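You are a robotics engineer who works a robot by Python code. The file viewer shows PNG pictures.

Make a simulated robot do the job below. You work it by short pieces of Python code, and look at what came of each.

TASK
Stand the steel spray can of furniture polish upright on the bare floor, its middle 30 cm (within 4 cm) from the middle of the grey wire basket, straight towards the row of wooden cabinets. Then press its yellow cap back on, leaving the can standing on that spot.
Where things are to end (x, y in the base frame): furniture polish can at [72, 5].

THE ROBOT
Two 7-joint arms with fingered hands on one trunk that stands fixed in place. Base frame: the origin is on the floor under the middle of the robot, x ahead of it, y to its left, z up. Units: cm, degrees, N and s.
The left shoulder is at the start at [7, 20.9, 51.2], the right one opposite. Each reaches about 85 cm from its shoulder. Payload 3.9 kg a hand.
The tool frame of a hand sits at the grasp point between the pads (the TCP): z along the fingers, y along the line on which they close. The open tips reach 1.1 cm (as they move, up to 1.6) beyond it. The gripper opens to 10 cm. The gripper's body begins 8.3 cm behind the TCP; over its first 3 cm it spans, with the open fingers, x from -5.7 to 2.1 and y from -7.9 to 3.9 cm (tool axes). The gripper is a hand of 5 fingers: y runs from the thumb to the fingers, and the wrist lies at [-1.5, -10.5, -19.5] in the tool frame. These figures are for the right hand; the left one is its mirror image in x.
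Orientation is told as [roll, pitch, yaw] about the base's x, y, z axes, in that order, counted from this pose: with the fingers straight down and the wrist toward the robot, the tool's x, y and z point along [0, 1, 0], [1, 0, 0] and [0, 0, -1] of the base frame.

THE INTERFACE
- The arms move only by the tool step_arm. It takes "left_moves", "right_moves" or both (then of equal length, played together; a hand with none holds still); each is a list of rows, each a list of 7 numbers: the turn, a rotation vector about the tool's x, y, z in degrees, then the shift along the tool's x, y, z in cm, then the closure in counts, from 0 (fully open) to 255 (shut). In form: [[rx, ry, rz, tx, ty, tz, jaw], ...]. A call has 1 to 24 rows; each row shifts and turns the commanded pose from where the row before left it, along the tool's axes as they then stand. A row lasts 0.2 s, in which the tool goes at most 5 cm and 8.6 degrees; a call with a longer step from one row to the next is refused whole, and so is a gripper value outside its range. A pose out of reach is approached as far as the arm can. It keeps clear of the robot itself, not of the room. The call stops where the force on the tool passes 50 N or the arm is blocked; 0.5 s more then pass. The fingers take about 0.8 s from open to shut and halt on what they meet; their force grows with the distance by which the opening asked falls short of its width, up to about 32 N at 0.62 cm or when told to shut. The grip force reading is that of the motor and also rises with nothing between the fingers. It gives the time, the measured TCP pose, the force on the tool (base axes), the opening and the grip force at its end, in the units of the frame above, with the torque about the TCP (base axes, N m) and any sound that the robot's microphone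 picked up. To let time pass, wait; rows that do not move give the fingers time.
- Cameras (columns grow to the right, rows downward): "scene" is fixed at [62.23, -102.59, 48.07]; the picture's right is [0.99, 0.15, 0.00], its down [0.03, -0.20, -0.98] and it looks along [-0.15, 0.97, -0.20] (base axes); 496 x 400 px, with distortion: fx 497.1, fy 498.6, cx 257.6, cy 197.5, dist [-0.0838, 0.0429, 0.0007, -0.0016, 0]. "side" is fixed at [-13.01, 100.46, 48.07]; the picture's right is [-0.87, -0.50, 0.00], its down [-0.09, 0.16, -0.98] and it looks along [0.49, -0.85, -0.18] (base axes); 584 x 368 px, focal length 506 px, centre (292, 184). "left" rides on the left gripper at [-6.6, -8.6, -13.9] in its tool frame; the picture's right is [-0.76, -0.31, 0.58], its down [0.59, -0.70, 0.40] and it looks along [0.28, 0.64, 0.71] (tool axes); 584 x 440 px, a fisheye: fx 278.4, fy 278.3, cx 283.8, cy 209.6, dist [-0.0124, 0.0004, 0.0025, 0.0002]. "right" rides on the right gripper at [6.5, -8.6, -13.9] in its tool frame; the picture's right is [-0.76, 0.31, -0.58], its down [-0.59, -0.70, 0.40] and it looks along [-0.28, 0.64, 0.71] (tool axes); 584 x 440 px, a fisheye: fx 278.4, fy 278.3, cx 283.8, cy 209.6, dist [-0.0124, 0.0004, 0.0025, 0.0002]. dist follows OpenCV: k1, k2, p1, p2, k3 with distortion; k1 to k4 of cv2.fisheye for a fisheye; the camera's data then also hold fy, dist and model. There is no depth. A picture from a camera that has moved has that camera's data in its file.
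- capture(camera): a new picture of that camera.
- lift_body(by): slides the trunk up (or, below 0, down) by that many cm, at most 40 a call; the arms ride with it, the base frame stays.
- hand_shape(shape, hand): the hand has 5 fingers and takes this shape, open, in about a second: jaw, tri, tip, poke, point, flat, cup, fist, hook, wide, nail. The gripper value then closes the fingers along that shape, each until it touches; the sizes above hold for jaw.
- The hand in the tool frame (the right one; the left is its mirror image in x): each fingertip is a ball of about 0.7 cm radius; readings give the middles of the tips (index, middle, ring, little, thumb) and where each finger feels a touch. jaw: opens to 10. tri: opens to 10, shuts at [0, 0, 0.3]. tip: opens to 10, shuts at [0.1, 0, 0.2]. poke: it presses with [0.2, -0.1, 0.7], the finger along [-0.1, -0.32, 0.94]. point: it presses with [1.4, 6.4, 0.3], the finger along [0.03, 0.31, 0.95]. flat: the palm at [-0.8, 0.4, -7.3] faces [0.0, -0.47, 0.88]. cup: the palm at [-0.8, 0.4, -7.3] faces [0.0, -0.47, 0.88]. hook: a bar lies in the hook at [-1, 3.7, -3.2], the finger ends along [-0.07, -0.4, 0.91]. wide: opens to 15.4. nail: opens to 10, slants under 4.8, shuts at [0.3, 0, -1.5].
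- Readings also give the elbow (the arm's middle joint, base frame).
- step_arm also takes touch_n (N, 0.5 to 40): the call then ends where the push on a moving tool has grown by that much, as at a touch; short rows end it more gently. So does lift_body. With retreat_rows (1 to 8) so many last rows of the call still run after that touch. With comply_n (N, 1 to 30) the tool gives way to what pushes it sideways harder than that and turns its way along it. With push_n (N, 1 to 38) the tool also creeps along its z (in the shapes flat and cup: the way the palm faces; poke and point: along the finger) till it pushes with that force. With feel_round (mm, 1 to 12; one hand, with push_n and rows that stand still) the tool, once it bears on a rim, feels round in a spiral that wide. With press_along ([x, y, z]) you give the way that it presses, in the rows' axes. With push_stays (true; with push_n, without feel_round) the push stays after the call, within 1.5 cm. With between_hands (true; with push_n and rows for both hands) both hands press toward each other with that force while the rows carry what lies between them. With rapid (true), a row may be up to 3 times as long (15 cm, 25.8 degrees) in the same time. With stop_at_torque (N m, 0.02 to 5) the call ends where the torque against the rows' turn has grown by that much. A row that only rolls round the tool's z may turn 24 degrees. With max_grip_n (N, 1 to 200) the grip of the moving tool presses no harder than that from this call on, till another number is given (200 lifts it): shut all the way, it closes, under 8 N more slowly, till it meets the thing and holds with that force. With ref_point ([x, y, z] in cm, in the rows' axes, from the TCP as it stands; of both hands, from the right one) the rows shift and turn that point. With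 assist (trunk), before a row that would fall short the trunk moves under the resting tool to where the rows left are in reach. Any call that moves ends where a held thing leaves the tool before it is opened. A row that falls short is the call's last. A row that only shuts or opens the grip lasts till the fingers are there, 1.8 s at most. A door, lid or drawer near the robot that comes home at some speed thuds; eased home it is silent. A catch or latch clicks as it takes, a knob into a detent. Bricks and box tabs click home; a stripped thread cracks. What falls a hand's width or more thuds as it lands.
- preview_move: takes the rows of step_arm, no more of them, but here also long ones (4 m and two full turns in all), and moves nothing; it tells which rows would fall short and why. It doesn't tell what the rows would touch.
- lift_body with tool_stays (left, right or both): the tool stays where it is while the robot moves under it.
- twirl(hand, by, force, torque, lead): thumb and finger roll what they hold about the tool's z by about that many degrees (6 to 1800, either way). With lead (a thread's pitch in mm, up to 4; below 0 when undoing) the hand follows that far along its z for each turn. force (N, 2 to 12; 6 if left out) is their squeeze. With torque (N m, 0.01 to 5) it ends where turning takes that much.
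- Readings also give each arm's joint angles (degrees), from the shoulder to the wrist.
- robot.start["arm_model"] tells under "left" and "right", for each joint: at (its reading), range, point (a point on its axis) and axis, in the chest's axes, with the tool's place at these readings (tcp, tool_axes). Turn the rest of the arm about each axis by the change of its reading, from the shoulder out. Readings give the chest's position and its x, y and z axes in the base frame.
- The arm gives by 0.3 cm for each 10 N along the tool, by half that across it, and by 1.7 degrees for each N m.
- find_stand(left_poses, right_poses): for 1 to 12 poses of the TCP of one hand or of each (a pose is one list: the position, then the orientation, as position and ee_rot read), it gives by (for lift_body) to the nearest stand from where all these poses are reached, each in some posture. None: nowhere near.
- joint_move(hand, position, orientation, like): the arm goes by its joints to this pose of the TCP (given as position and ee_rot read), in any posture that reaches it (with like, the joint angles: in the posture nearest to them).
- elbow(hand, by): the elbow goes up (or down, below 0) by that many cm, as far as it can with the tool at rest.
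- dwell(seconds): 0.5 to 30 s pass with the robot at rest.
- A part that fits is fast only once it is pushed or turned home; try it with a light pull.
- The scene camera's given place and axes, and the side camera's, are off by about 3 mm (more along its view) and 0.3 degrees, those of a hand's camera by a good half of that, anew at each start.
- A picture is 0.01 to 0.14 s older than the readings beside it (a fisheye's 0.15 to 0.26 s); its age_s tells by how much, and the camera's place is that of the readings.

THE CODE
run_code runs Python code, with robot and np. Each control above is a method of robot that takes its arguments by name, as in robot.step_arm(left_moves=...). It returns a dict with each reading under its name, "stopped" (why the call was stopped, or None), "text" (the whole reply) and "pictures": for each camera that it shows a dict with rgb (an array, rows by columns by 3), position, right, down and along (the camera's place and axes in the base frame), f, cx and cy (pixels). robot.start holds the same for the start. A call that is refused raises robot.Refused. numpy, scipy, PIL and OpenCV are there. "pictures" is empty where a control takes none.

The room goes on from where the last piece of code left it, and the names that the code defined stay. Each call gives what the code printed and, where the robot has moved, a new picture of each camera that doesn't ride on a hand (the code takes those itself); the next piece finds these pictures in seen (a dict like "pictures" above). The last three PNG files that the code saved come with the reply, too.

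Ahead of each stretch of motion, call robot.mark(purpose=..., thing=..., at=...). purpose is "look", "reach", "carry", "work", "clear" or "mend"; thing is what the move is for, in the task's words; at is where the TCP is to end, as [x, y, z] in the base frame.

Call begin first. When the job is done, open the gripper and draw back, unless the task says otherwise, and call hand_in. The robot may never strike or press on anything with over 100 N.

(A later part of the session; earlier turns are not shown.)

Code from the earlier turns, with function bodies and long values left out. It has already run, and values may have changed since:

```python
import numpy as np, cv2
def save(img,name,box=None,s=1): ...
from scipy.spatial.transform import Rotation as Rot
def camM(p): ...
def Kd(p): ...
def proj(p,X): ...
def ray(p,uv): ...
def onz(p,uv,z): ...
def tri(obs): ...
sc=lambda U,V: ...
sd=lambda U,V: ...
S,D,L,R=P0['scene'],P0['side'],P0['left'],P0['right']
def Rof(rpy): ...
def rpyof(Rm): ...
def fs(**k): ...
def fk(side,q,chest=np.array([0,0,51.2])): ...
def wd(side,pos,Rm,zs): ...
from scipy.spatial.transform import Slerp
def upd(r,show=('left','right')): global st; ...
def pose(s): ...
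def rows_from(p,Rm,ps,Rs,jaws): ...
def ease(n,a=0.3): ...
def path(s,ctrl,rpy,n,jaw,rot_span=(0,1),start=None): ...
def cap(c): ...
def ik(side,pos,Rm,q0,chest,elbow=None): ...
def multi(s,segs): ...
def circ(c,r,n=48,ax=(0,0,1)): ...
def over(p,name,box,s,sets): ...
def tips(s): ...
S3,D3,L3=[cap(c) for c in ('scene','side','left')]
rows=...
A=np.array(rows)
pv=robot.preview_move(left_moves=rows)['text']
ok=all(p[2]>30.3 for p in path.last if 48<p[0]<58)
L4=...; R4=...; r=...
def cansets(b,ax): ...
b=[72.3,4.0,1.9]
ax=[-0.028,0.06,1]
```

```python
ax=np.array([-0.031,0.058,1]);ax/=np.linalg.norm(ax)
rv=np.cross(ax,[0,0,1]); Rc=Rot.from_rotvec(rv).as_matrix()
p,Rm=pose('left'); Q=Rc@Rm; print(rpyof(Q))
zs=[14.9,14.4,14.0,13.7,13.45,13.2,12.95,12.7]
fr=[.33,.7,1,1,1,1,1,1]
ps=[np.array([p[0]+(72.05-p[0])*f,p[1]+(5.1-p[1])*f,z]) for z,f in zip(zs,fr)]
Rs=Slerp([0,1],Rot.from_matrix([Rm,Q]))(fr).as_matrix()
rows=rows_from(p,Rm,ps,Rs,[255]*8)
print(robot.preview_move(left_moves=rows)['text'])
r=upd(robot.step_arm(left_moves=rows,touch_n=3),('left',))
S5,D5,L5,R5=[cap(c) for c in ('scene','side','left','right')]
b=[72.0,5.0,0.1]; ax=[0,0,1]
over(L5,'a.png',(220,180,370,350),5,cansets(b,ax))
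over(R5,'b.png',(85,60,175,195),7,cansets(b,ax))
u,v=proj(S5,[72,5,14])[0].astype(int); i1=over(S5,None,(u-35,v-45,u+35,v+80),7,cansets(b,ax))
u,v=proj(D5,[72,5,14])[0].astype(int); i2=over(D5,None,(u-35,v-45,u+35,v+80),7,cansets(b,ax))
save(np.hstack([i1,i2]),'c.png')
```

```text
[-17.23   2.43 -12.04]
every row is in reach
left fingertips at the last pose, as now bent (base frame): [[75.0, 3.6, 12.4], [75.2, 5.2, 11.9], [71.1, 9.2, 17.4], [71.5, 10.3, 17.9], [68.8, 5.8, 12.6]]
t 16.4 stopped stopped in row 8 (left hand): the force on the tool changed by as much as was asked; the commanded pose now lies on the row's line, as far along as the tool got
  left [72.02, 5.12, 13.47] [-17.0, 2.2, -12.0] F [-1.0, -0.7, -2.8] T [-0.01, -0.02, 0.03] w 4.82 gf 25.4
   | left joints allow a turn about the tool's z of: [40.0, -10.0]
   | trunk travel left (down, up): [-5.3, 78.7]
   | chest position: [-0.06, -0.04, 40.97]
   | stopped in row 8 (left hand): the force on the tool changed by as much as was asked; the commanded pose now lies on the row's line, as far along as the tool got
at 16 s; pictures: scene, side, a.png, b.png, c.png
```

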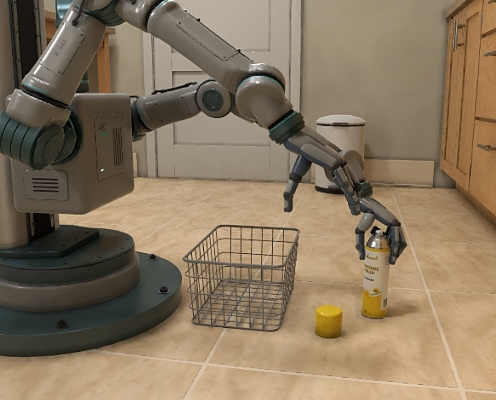

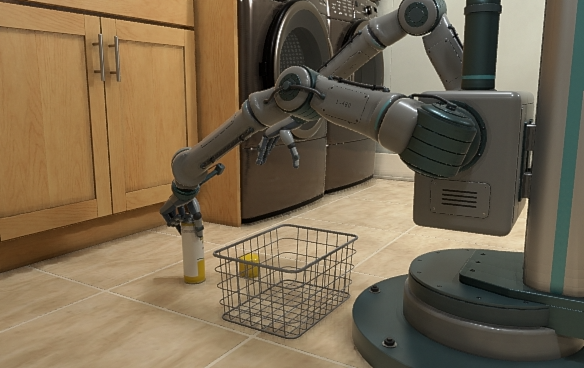

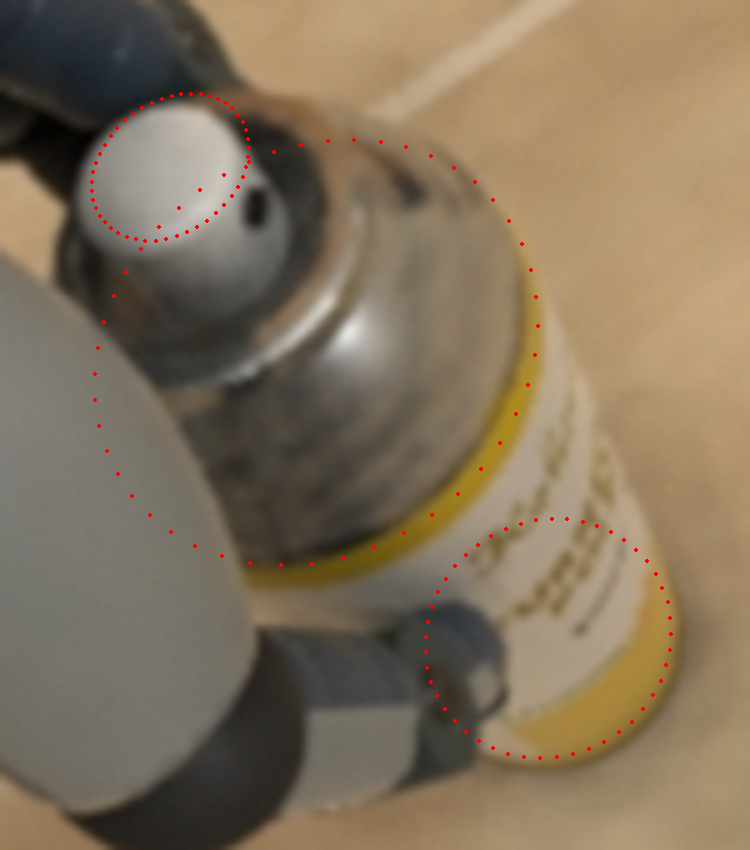

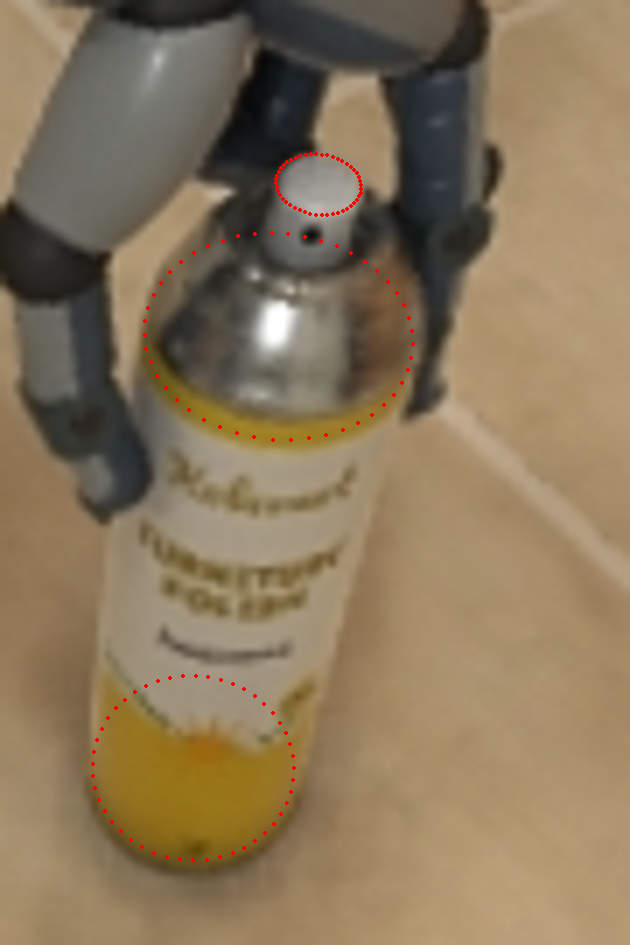

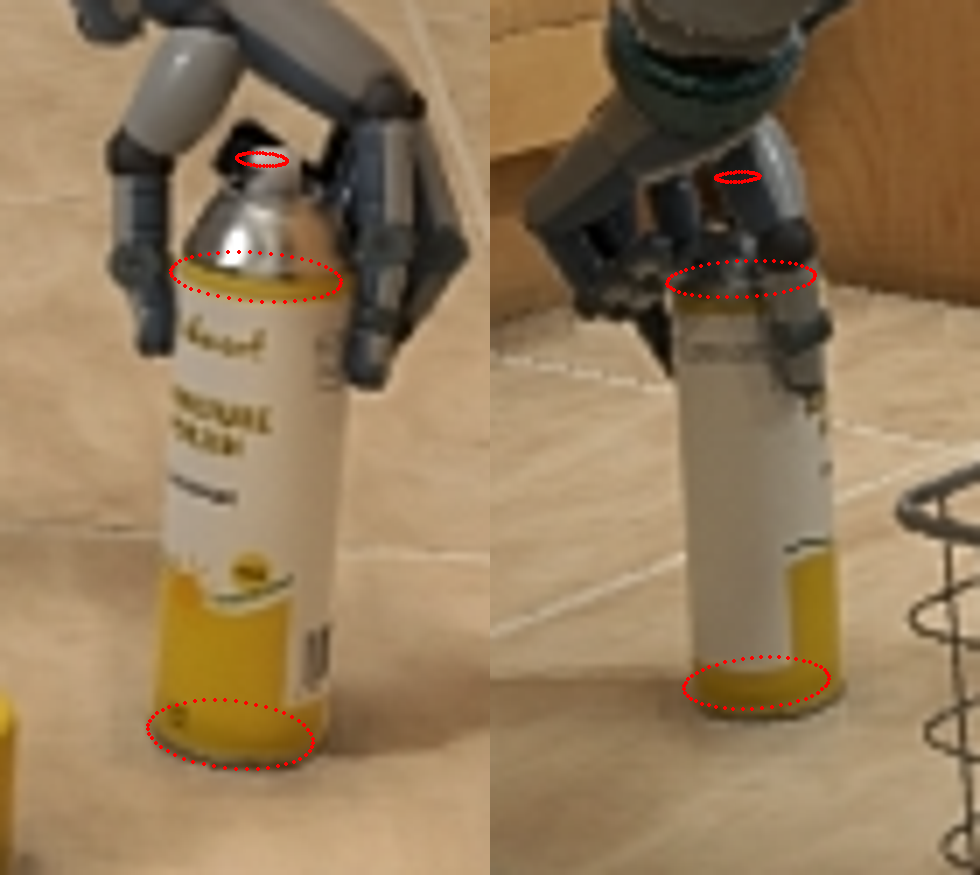

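```python
p,Rm=pose('left')
robot.mark(purpose='clear',thing='spray can of furniture polish',at=[61,23,25])
dz=Rm.T@np.array([0,0,-0.12])
rows=[[0,0,0,*dz,255],[0]*6+[122],[0]*6+[90],[0]*6+[50]]
p1=p+[0,0,-0.12]
rows2=path('left',[p1+[0.1,0.8,6],p1+[-0.5,2.6,12.5],[61,23,25]],[-17,0,-35],16,[40,20]+[0]*14,rot_span=(0.35,1),start=(p1,Rm))
print(path.last)
pv=robot.preview_move(left_moves=rows+rows2)['text']; print(pv)
assert 'every row' in pv
r=upd(robot.step_arm(left_moves=rows),('left',)); print(r['left_touch'] if 'left_touch' in r else None)
assert r['left_grip_width']>7
r=upd(robot.step_arm(left_moves=rows2),('left',))
S6,D6,L6,R6=[cap(c) for c in ('scene','side','left','right')]
save(np.hstack([L6['rgb'],R6['rgb']]),'a.png',None,1.6)
def capsets(c,h=4.9,r=2.77,ax=(0,0,1)):
    ax=np.array(ax,float);ax/=np.linalg.norm(ax); c=np.array(c,float)
    return [(circ(c,r,ax=ax),'blue'),(circ(c+ax*h,r,ax=ax),'blue')]
def around(p,X,w,h,s,sets):
    u,v=proj(p,X)[0].astype(int); return np.array(over(p,None,(u-w//2,v-h//2,u+w//2,v+h//2),s,sets))
cs=capsets([61.85,-5.85,0])
save(np.vstack([np.hstack([around(q,[61.85,-5.85,2.5],80,80,6,cs) for q in (L4,L6,R6)]),np.hstack([around(q,[61.85,-5.85,2.5],40,40,12,cs) for q in (R,S6,D6)])]),'b.png')
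```

```text
[[72.02  5.16 13.62]
 [72.04  5.27 14.44]
 [72.04  5.47 15.8 ]
 [72.04  5.77 17.7 ]
 [71.98  6.23 20.13]
 [71.81  6.85 22.69]
 [70.73  8.64 24.17]
 [69.32 10.79 24.74]
 [67.85 12.97 25.01]
 [66.38 15.15 25.14]
 [64.89 17.33 25.18]
 [63.49 19.38 25.15]
 [62.4  20.96 25.1 ]
 [61.62 22.09 25.05]
 [61.16 22.77 25.01]
 [61.   23.   25.  ]]
every row is in reach
left fingertips at the last pose, as now bent (base frame): [[63.2, 20.4, 24.8], [63.9, 21.9, 24.3], [61.6, 27.3, 29.6], [62.4, 28.0, 30.1], [58.3, 24.8, 24.7]]
t 18.2 stopped None
  left [71.93, 5.21, 13.29] [-17.0, 2.2, -12.0] F [0.0, -0.7, -0.5] T [-0.03, 0.0, 0.04] w 7.99 gf 0.2
   | left joints allow a turn about the tool's z of: [40.0, -10.0]
   | trunk travel left (down, up): [-5.3, 78.7]
   | chest position: [-0.07, -0.04, 40.97]
None
t 21.9 stopped None
  left [60.84, 23.09, 24.91] [-17.2, 0.4, -34.6] F [0.5, -0.6, 0.2] T [-0.07, 0.02, 0.01] w 10.01 gf 0.1
   | left joints allow a turn about the tool's z of: [60.0, -40.0]
   | trunk travel left (down, up): [-5.3, 78.7]
   | chest position: [-0.12, 0.02, 41.19]
at 22 s; pictures: scene, side, a.png, b.png
```

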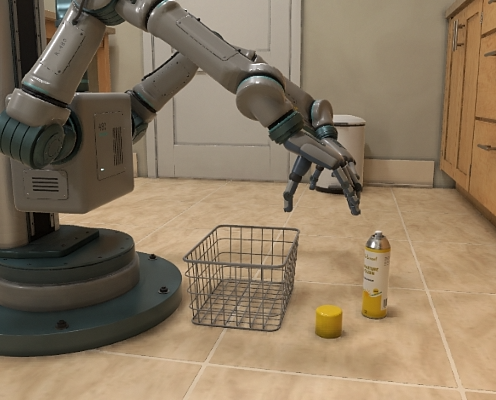

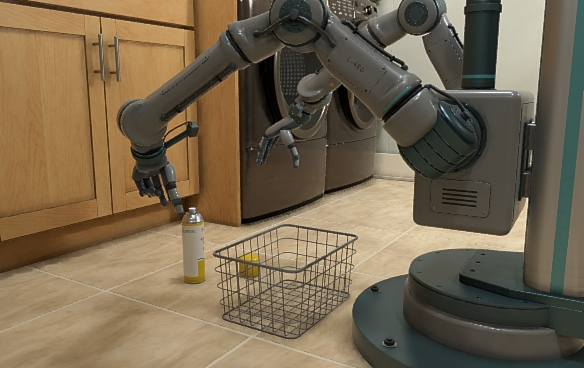

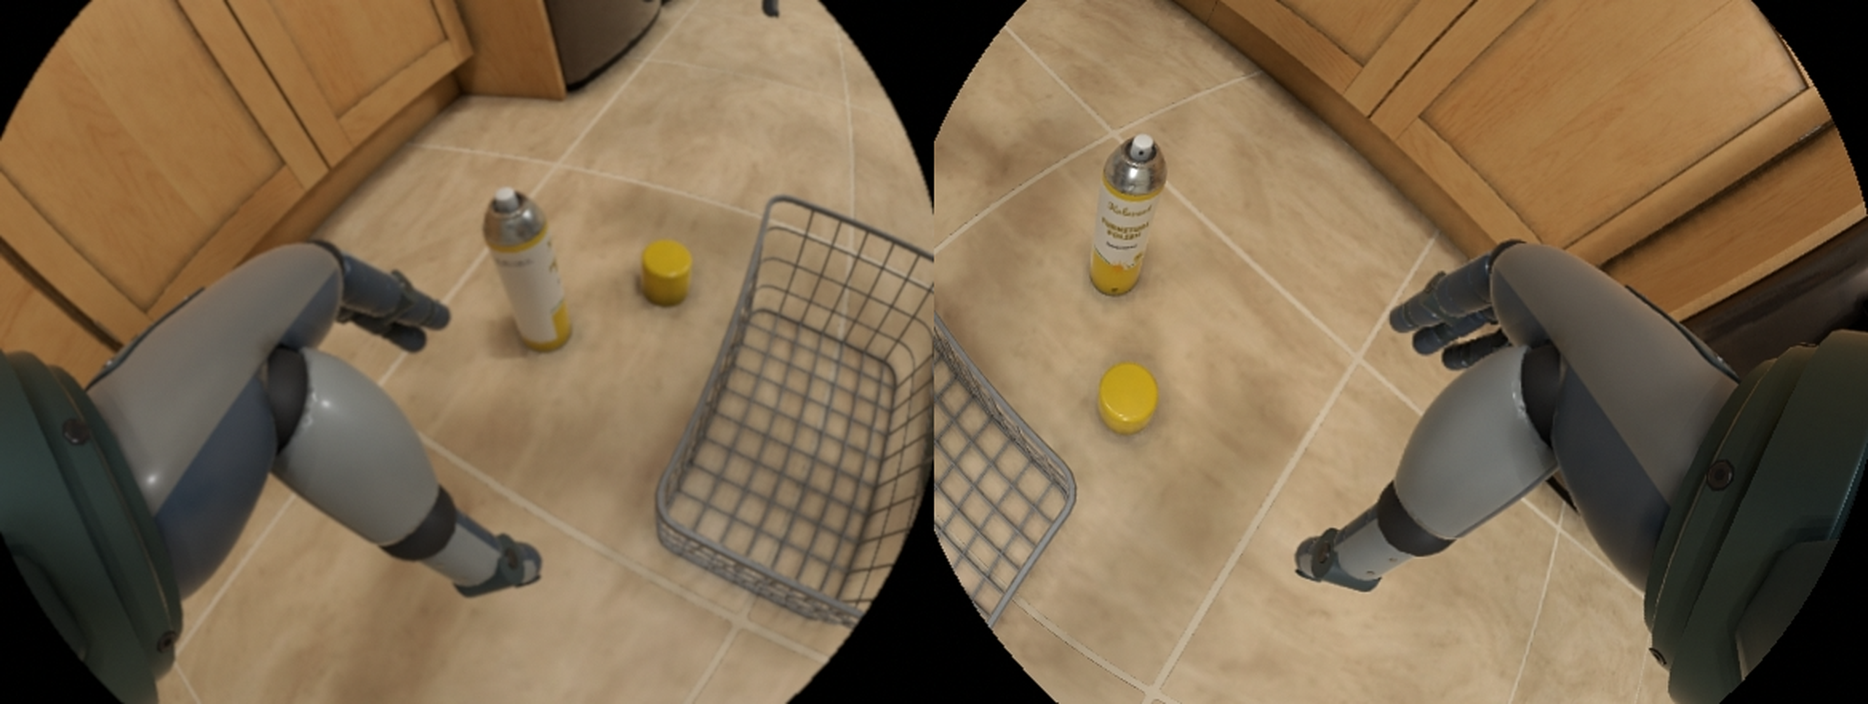

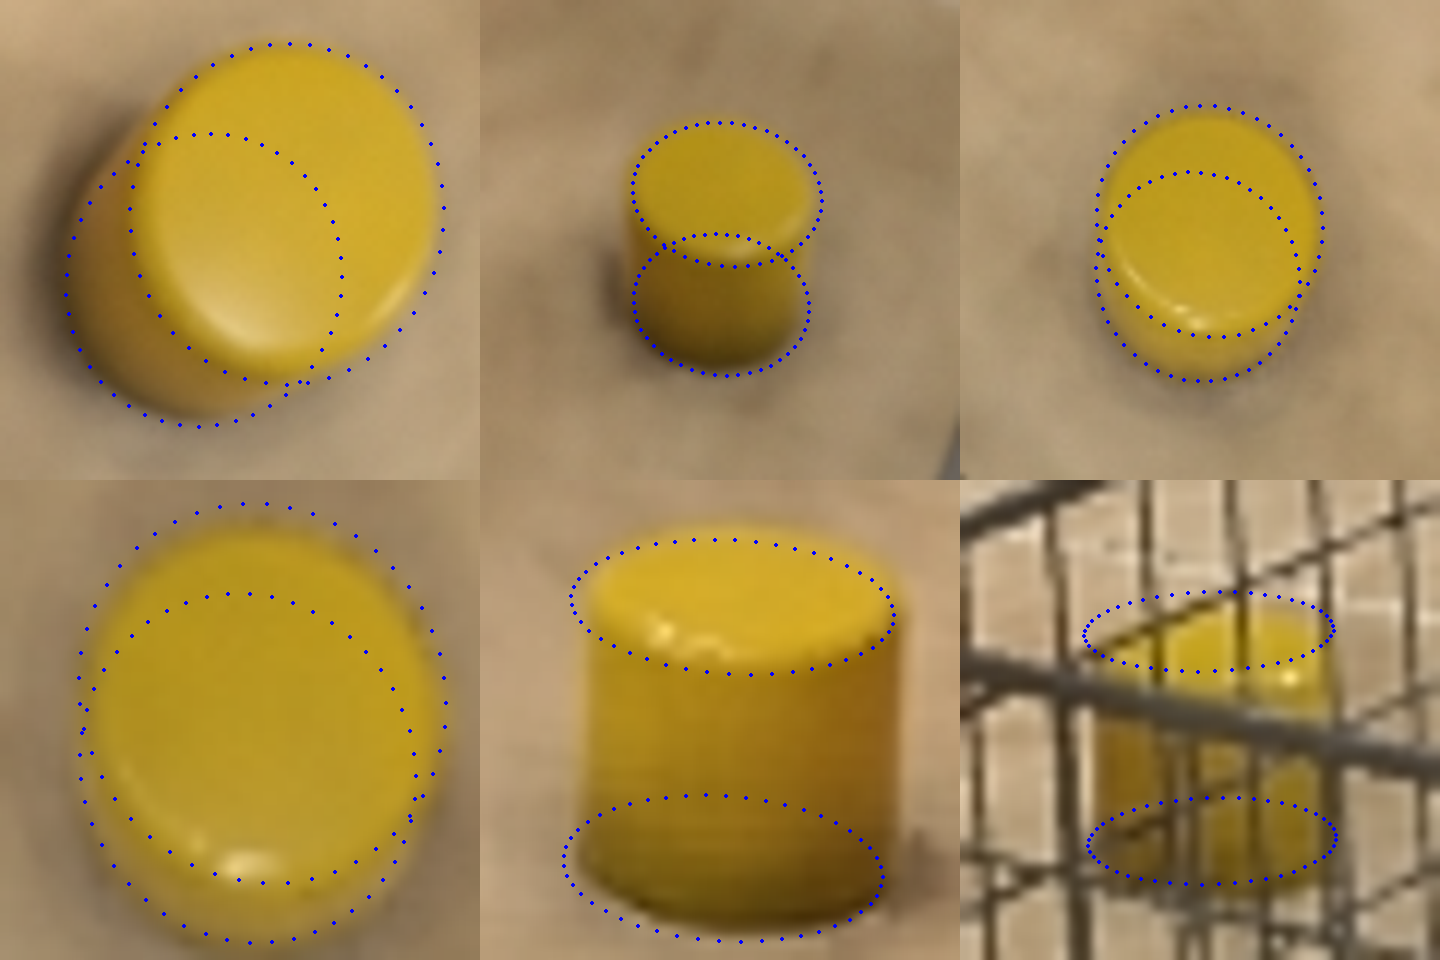

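```python
for yaw in (50,):
    rows=multi('right',[([61.85,-5.87,11],[20,0,yaw],8),([61.85,-5.87,3],[20,0,yaw],2),([62,-5.87,16],[20,0,yaw-15],3),([65,-3,25],[20,0,10],4),([72,5,24],[20,0,-5],3),([72,5,17.5],[20,0,-5],2)])
    pv=robot.preview_move(right_moves=rows)['text']; print(yaw,pv)
rows=path('right',[[61.85,-5.87,17],[61.85,-5.87,9],[61.85,-5.87,3.05]],[20,0,50],15,[0,40],rot_span=(0,0.78))
A=np.array(rows); print(np.linalg.norm(A[:,:3],axis=1).max(),np.linalg.norm(A[:,3:6],axis=1).max())
p,Rm=pose('right')
for rw in rows:
    p=p+Rm@np.array(rw[3:6]); Rm=Rm@Rot.from_rotvec(rw[:3],degrees=True).as_matrix()
    print(p,'cam',p+Rm@np.array([6.5,-8.6,-13.9]),'thumb',p+Rm@np.array([0,-6.8,0]))
pv2=robot.preview_move(right_moves=rows)['text']; print(pv2)
if 'every row' in pv and 'every row' in pv2:
    robot.mark(purpose='reach',thing='yellow cap',at=[61.85,-5.87,3.05])
    upd(robot.hand_shape(shape='tri',hand='right'),('right',))
    rows=path('right',[[61.85,-5.87,17],[61.85,-5.87,9],[61.85,-5.87,3.05]],[20,0,50],15,[0,40],rot_span=(0,0.78))
    r=upd(robot.step_arm(right_moves=rows),('right',)); print(r['right_fingertips'],r['right_joint angles'])
    S7,D7,L7,R7=[cap(c) for c in ('scene','side','left','right')]
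    cs=capsets([61.85,-5.87,0],4.8,2.72)+[(tips('right'),'lime')]
    over(R7,'a.png',(150,100,450,400),3,cs)
    save(np.hstack([around(q,[61.85,-5.85,7],110,130,6,cs) for q in (S7,L7)]),'b.png')
```

```text
50 every row is in reach
right fingertips at the last pose, as now bent (base frame): [[77.4, 5.0, 17.8], [77.5, 3.6, 16.8], [77.4, 1.8, 16.6], [76.8, -0.3, 18.1], [66.2, 5.5, 17.3]]
6.088039517775817 2.8430777337244932
[ 60.01 -16.96  28.94] cam [ 50.96 -11.2   42.88] thumb [ 53.23 -17.48  28.95]
[ 60.11 -16.32  28.25] cam [ 50.98 -11.04  42.32] thumb [ 53.35 -17.06  28.3 ]
[ 60.29 -15.26  27.09] cam [ 51.05 -10.78  41.37] thumb [ 53.58 -16.37  27.19]
[ 60.53 -13.8   25.44] cam [ 51.22 -10.46  39.98] thumb [ 53.93 -15.42  25.6 ]
[ 60.83 -11.97  23.29] cam [ 51.56 -10.1   38.12] thumb [ 54.42 -14.22  23.51]
[ 61.13 -10.2   21.08] cam [52.04 -9.8  36.14] thumb [ 54.97 -13.07  21.33]
[61.41 -8.53 18.8 ] cam [52.65 -9.58 34.02] thumb [ 55.56 -11.99  19.04]
[61.66 -7.03 16.4 ] cam [53.37 -9.5  31.72] thumb [ 56.18 -11.05  16.6 ]
[61.83 -5.96 13.78] cam [54.15 -9.8  29.13] thumb [ 56.77 -10.5   13.92]
[61.85 -5.87 10.95] cam [ 54.91 -11.02  26.27] thumb [ 57.25 -10.88  11.  ]
[61.85 -5.87  8.1 ] cam [ 55.28 -11.59  23.39] thumb [ 57.48 -11.08   8.1 ]
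[61.85 -5.87  5.89] cam [ 55.28 -11.59  21.18] thumb [ 57.48 -11.08   5.89]
[61.85 -5.87  4.31] cam [ 55.28 -11.59  19.6 ] thumb [ 57.48 -11.08   4.31]
[61.85 -5.87  3.37] cam [ 55.28 -11.59  18.65] thumb [ 57.48 -11.08   3.37]
[61.85 -5.87  3.05] cam [ 55.28 -11.59  18.33] thumb [ 57.48 -11.08   3.05]
every row is in reach
right fingertips at the last pose, as now bent (base frame): [[64.9, -1.4, 3.3], [66.1, -2.1, 2.4], [67.4, -3.3, 2.2], [68.8, -4.9, 3.6], [58.0, -10.3, 2.8]]
t 22.8 stopped None
  right [59.97, -17.17, 29.18] [0.0, 0.0, 3.8] F [0.5, -0.3, 0.4] T [0.0, 0.01, 0.02] w 10.0 gf 0.1
   | trunk travel left (down, up): [-5.3, 78.7]
   | chest position: [-0.12, 0.02, 41.19]
t 26.2 stopped None
  right [61.81, -5.9, 3.26] [19.8, 0.1, 50.1] F [-0.1, 0.3, -0.3] T [0.01, 0.0, 0.0] w 8.41 gf 0.0
   | right joints allow a turn about the tool's z of: [50.0, -20.0]
   | trunk travel left (down, up): [-5.3, 78.7]
   | chest position: [-0.04, -0.0, 41.04]
[[0.85, 4.92, 0.19], [-0.95, 4.91, 0.35], [-2.42, -1.65, -4.09], [-3.34, -1.62, -4.89], [0.01, -5.07, 0.25]] [97.7, 11.2, 23.3, 56.9, 38.4, -45.6, -61.0]
at 26 s; pictures: scene, side, a.png, b.png
```

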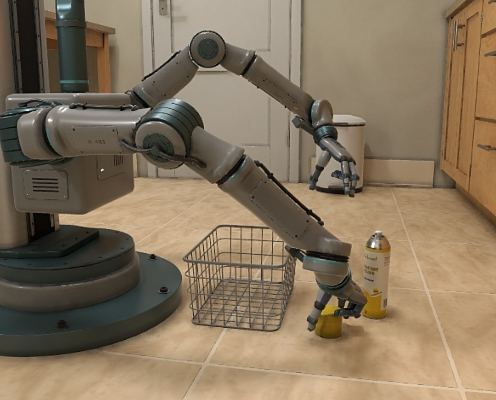

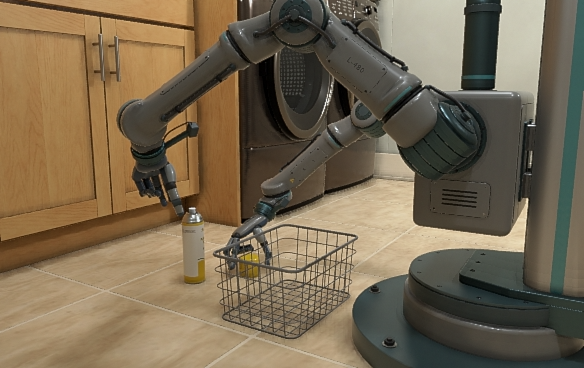

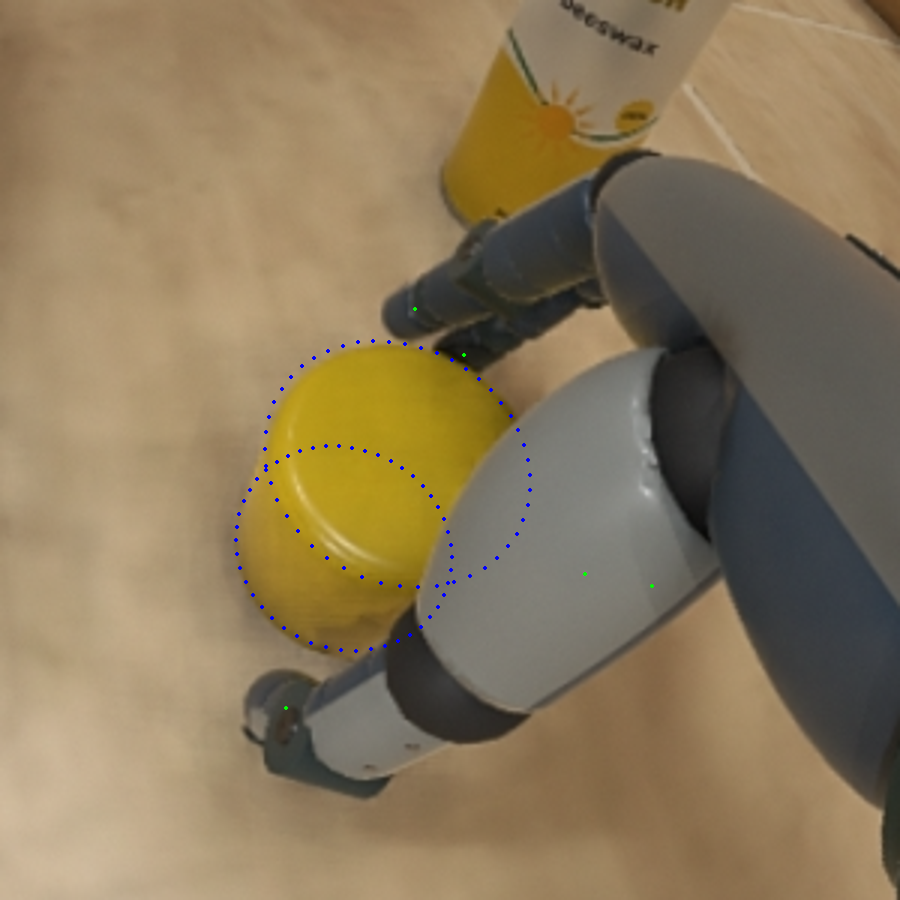

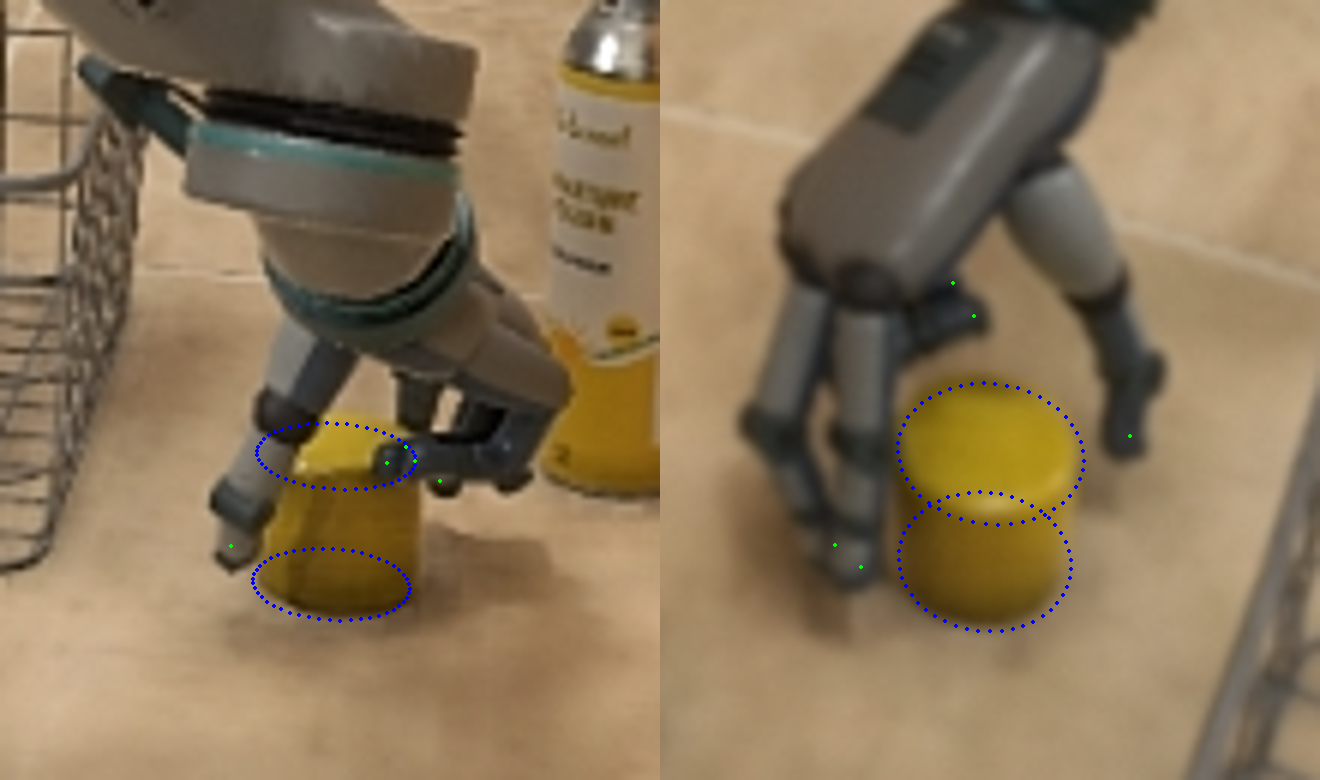

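```python
r=upd(robot.step_arm(right_moves=[[0]*6+[j] for j in (80,105,255)],max_grip_n=28),('right',)); print(r['right_fingertips'],r.get('right_touch'))
S8,D8,L8,R8=[cap(c) for c in ('scene','side','left','right')]
cs=capsets([61.85,-5.87,0],4.8,2.72)+[(tips('right'),'lime')]
save(np.hstack([around(R8,[61.85,-5.87,3],160,160,4,cs),around(L8,[61.85,-5.87,3],80,80,8,cs)]),'a.png')
cn=cansets([71.95,4.95,0],[0,0,1])
save(np.hstack([around(q,[72,5,16.5],60,70,10,cn) for q in (L6,R6)]),'b.png')
save(np.hstack([around(q,[72,5,16.5],40,46,15,cn) for q in (S6,D6)]),'c.png')
```

```text
t 28.3 stopped None
  right [61.78, -5.93, 3.15] [19.8, 0.2, 50.1] F [-0.3, 0.1, 0.3] T [-0.03, -0.02, 0.02] w 4.73 gf 27.8
   | right joints allow a turn about the tool's z of: [50.0, -20.0]
   | trunk travel left (down, up): [-5.3, 78.7]
   | chest position: [-0.04, -0.0, 41.04]
[[0.82, 3.09, 0.39], [-1.04, 3.16, 0.28], [-2.28, -1.94, -4.92], [-3.17, -1.86, -5.79], [0.21, -3.15, 0.3]] [[0.61, 2.8, -0.1], [-0.96, 2.83, 0.39], None, None, [0.11, -2.78, 0.3]]
at 28 s; pictures: scene, side, a.png, b.png, c.png
```

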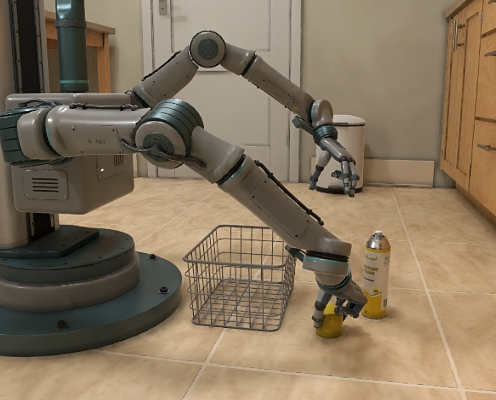

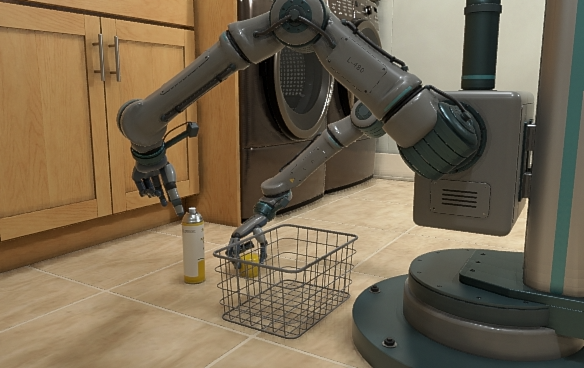

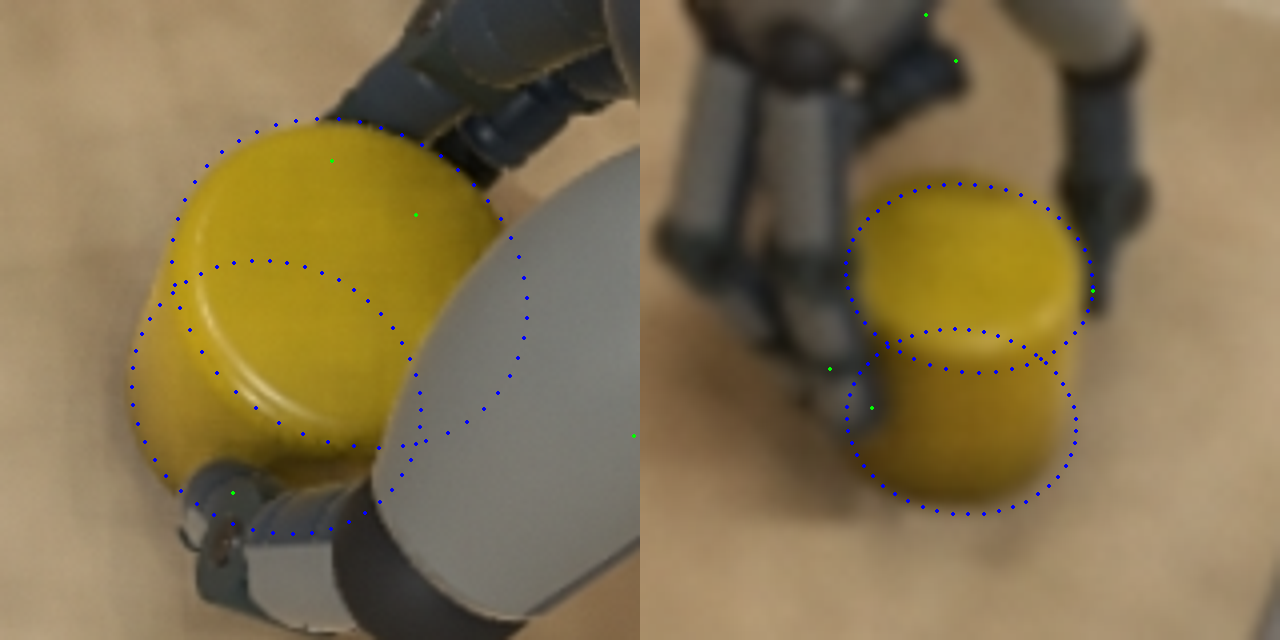

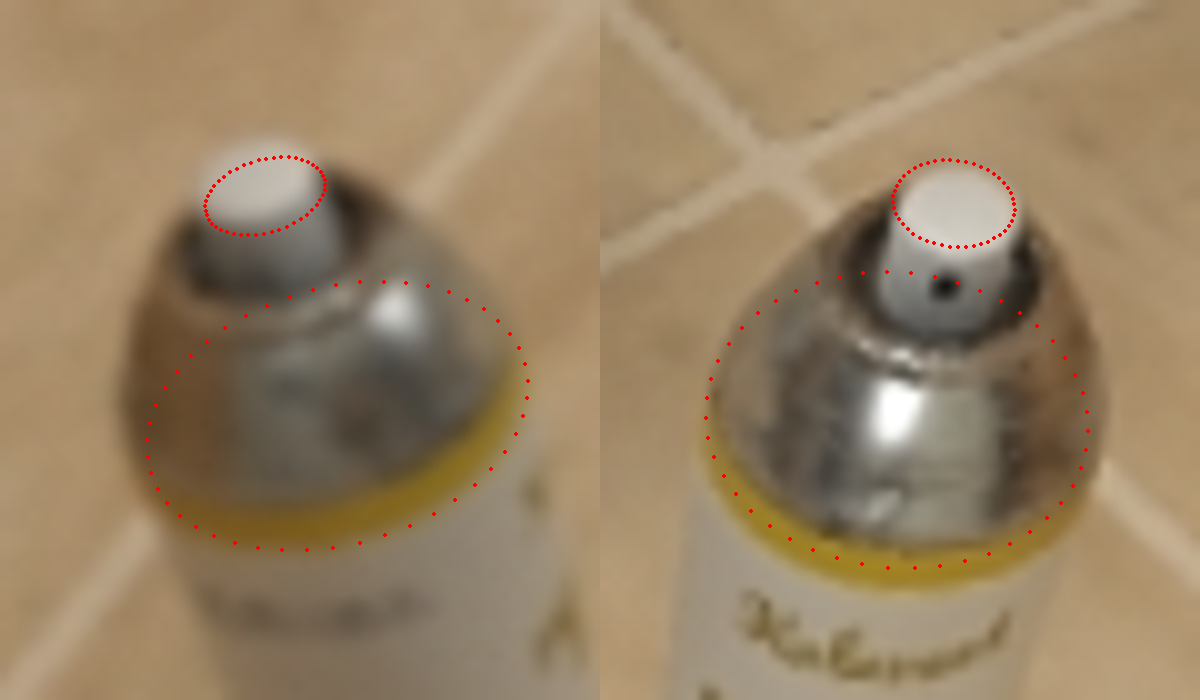

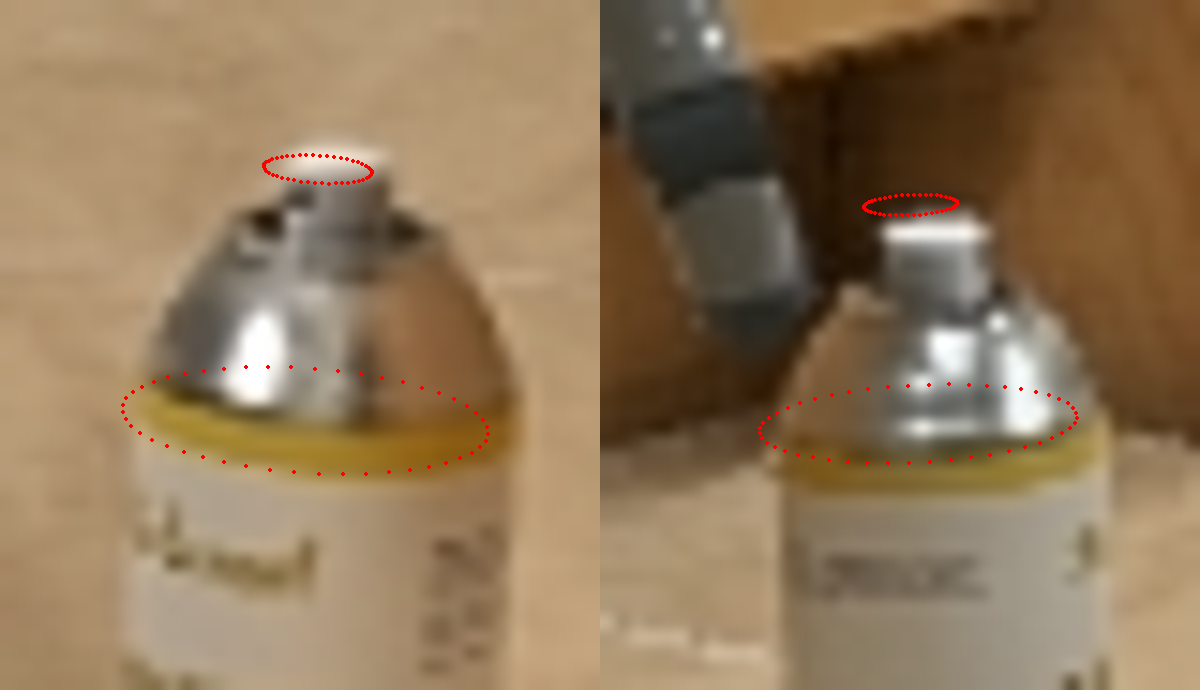

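```python
pg,Rg=pose('right')
cap_b=Rg.T@(np.array([61.85,-5.87,0.05])-pg); cap_ax=Rg.T@np.array([0,0,1.])
Q=Rot.from_euler('z',-55,degrees=True).as_matrix()@Rg
tgt=np.array([72.0,4.8,20.5])-Q@cap_b; print(tgt,rpyof(Q))
robot.mark(purpose='carry',thing='yellow cap',at=[float(tgt[0]),float(tgt[1]),18.9])
rows=path('right',[[61.9,-5.9,15],[63.5,-4.2,25.5],[tgt[0]-.5,tgt[1]-.5,25.5],tgt],rpyof(Q),18,255,rot_span=(0.2,0.92))
A=np.array(rows); print(np.linalg.norm(A[:,:3],axis=1).max(),np.linalg.norm(A[:,3:6],axis=1).max())
print(np.c_[path.last,np.linalg.norm(path.last[:,:2]-[72,4.8],axis=1)])
pv=robot.preview_move(right_moves=rows)['text']; print(pv)
ok=all(p[2]>23.4 for p in path.last if np.linalg.norm(p[:2]-[72,4.8])<9.5)
if ok and 'every row' in pv:
    r=upd(robot.step_arm(right_moves=rows),('right',)); print(r['right_fingertips'],r.get('right_touch'),r['right_joint angles'])
    S9,D9,L9,R9=[cap(c) for c in ('scene','side','left','right')]
    p,Rm=pose('right'); print('cap bottom',p+Rm@cap_b,'axis',Rm@cap_ax)
    cs=capsets(p+Rm@cap_b,4.8,2.72,Rm@cap_ax)+cansets([72,4.8,0],[0,0,1])
    save(np.hstack([around(R9,[72,4.8,20],170,200,4,cs),around(L9,[72,4.8,20],85,100,8,cs)]),'a.png')
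    save(np.hstack([around(q,[72,4.8,20],56,76,12,cs) for q in (S9,D9)]),'b.png')
```

```text
[71.91  4.82 23.6 ] [19.8  0.2 -4.9]
6.048407334993238 2.6820824558540326
[[61.78 -5.93  3.4  14.82]
 [61.79 -5.93  4.14 14.81]
 [61.81 -5.92  5.38 14.79]
 [61.84 -5.89  7.12 14.75]
 [61.9  -5.85  9.36 14.67]
 [62.01 -5.76 12.04 14.54]
 [62.15 -5.62 14.71 14.34]
 [62.36 -5.41 17.38 14.04]
 [62.67 -5.09 20.02 13.6 ]
 [63.29 -4.42 22.53 12.68]
 [64.54 -3.07 24.45 10.84]
 [66.25 -1.24 25.36  8.34]
 [68.07  0.72 25.49  5.67]
 [69.58  2.35 25.32  3.44]
 [70.74  3.59 24.94  1.75]
 [71.5   4.39 24.38  0.65]
 [71.84  4.75 23.82  0.17]
 [71.91  4.82 23.6   0.09]]
every row is in reach
right fingertips at the last pose, as now bent (base frame): [[75.1, 5.3, 23.5], [75.0, 3.6, 23.0], [69.7, 1.0, 27.4], [69.7, -0.1, 28.0], [68.7, 5.2, 23.4]]
t 33.4 stopped None
  right [72.02, 4.8, 23.56] [20.1, 0.2, -4.5] F [0.2, 0.2, 0.5] T [-0.01, -0.02, -0.02] w 4.36 gf 28.2
   | right joints allow a turn about the tool's z of: [40.0, -70.0]
   | trunk travel left (down, up): [-5.3, 78.7]
   | chest position: [-0.02, 0.01, 41.27]
[[0.82, 3.1, 0.35], [-1.04, 3.16, 0.28], [-2.26, -1.85, -5.57], [-3.26, -1.49, -6.3], [0.02, -3.2, 0.33]] [[0.7, 2.84, -0.02], [-0.86, 2.82, 0.4], None, None, [0.08, -2.72, 0.33]] [122.0, -7.3, 23.5, 61.1, -23.5, -26.4, 54.8]
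cap bottom [72.11  4.79 20.46] axis [-0.   -0.01  1.  ]
at 33 s; pictures: scene, side, a.png, b.png
```

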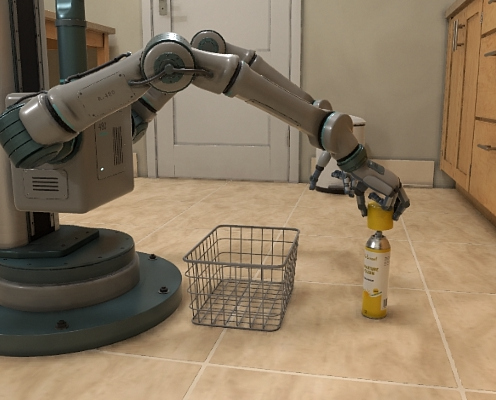

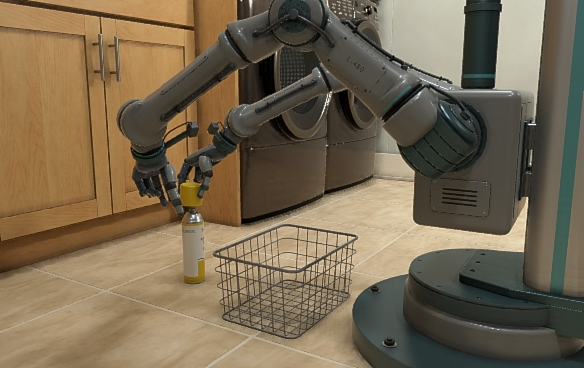

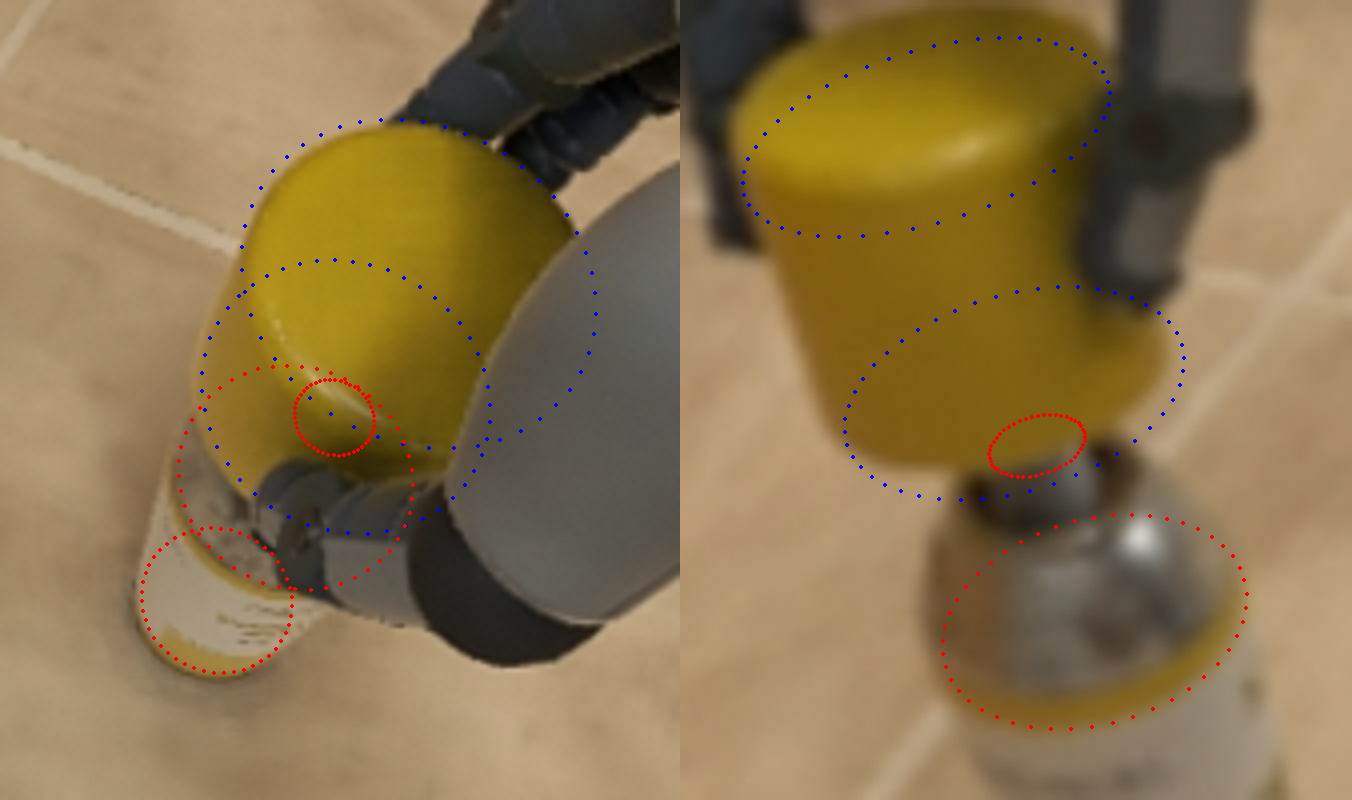

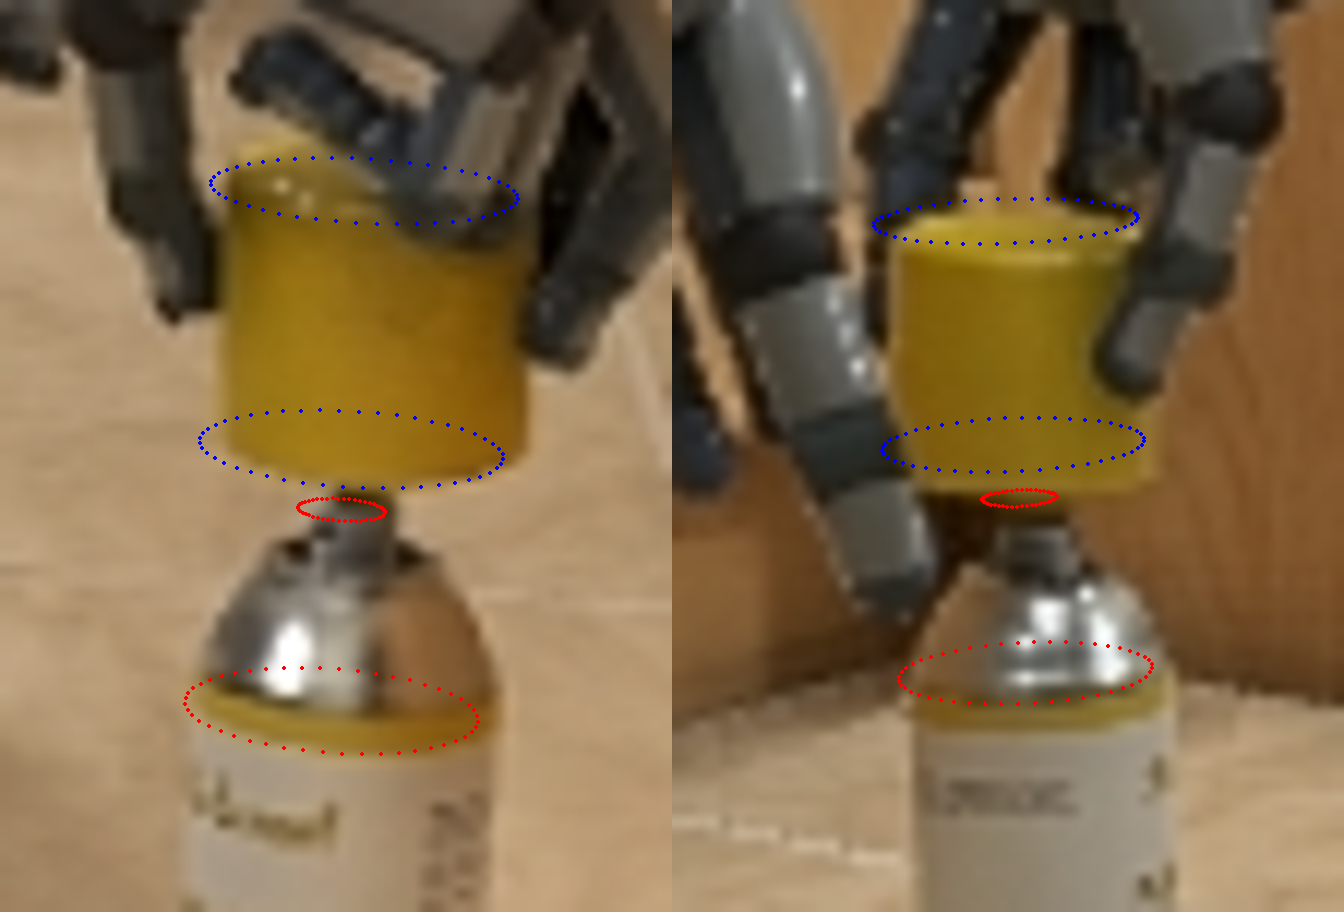

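```python
def capavg(c,n=5):
    ps=[cap(c) for _ in range(n)]; q=dict(ps[-1]); q['rgb']=np.mean([x['rgb'].astype(float) for x in ps],0); return q
SA,DA,LA,RA=[capavg(c) for c in ('scene','side','left','right')]
print(LA['position'],L6['position'],L9['position'],RA['position'])
def yel(p):
    a=p['rgb'].astype(float); return (0.5*(a[...,0]+a[...,1])-a[...,2])/(0.5*(a[...,0]+a[...,1])+12)
def showy(p,X,w,h,s):
    q=dict(p); y=np.clip(yel(p)*290,0,255); q['rgb']=np.dstack([y,y,y]); return around(q,X,w,h,s,[])
save(np.hstack([around(RA,[72,4.8,20],170,200,4,[]),around(LA,[72,4.8,20],85,100,8,[])]),'a.png')
save(np.hstack([showy(RA,[72,4.8,20],170,200,4),showy(LA,[72,4.8,20],85,100,8)]),'b.png')
save(np.hstack([showy(q,[72,4.8,20],56,76,12) for q in (SA,DA)]),'c.png')
```

```text
[52.64 26.14 40.4 ] [52.63 26.17 40.41] [52.64 26.14 40.4 ] [63.55  6.82 39.04]
at 33 s; pictures: a.png, b.png, c.png
```

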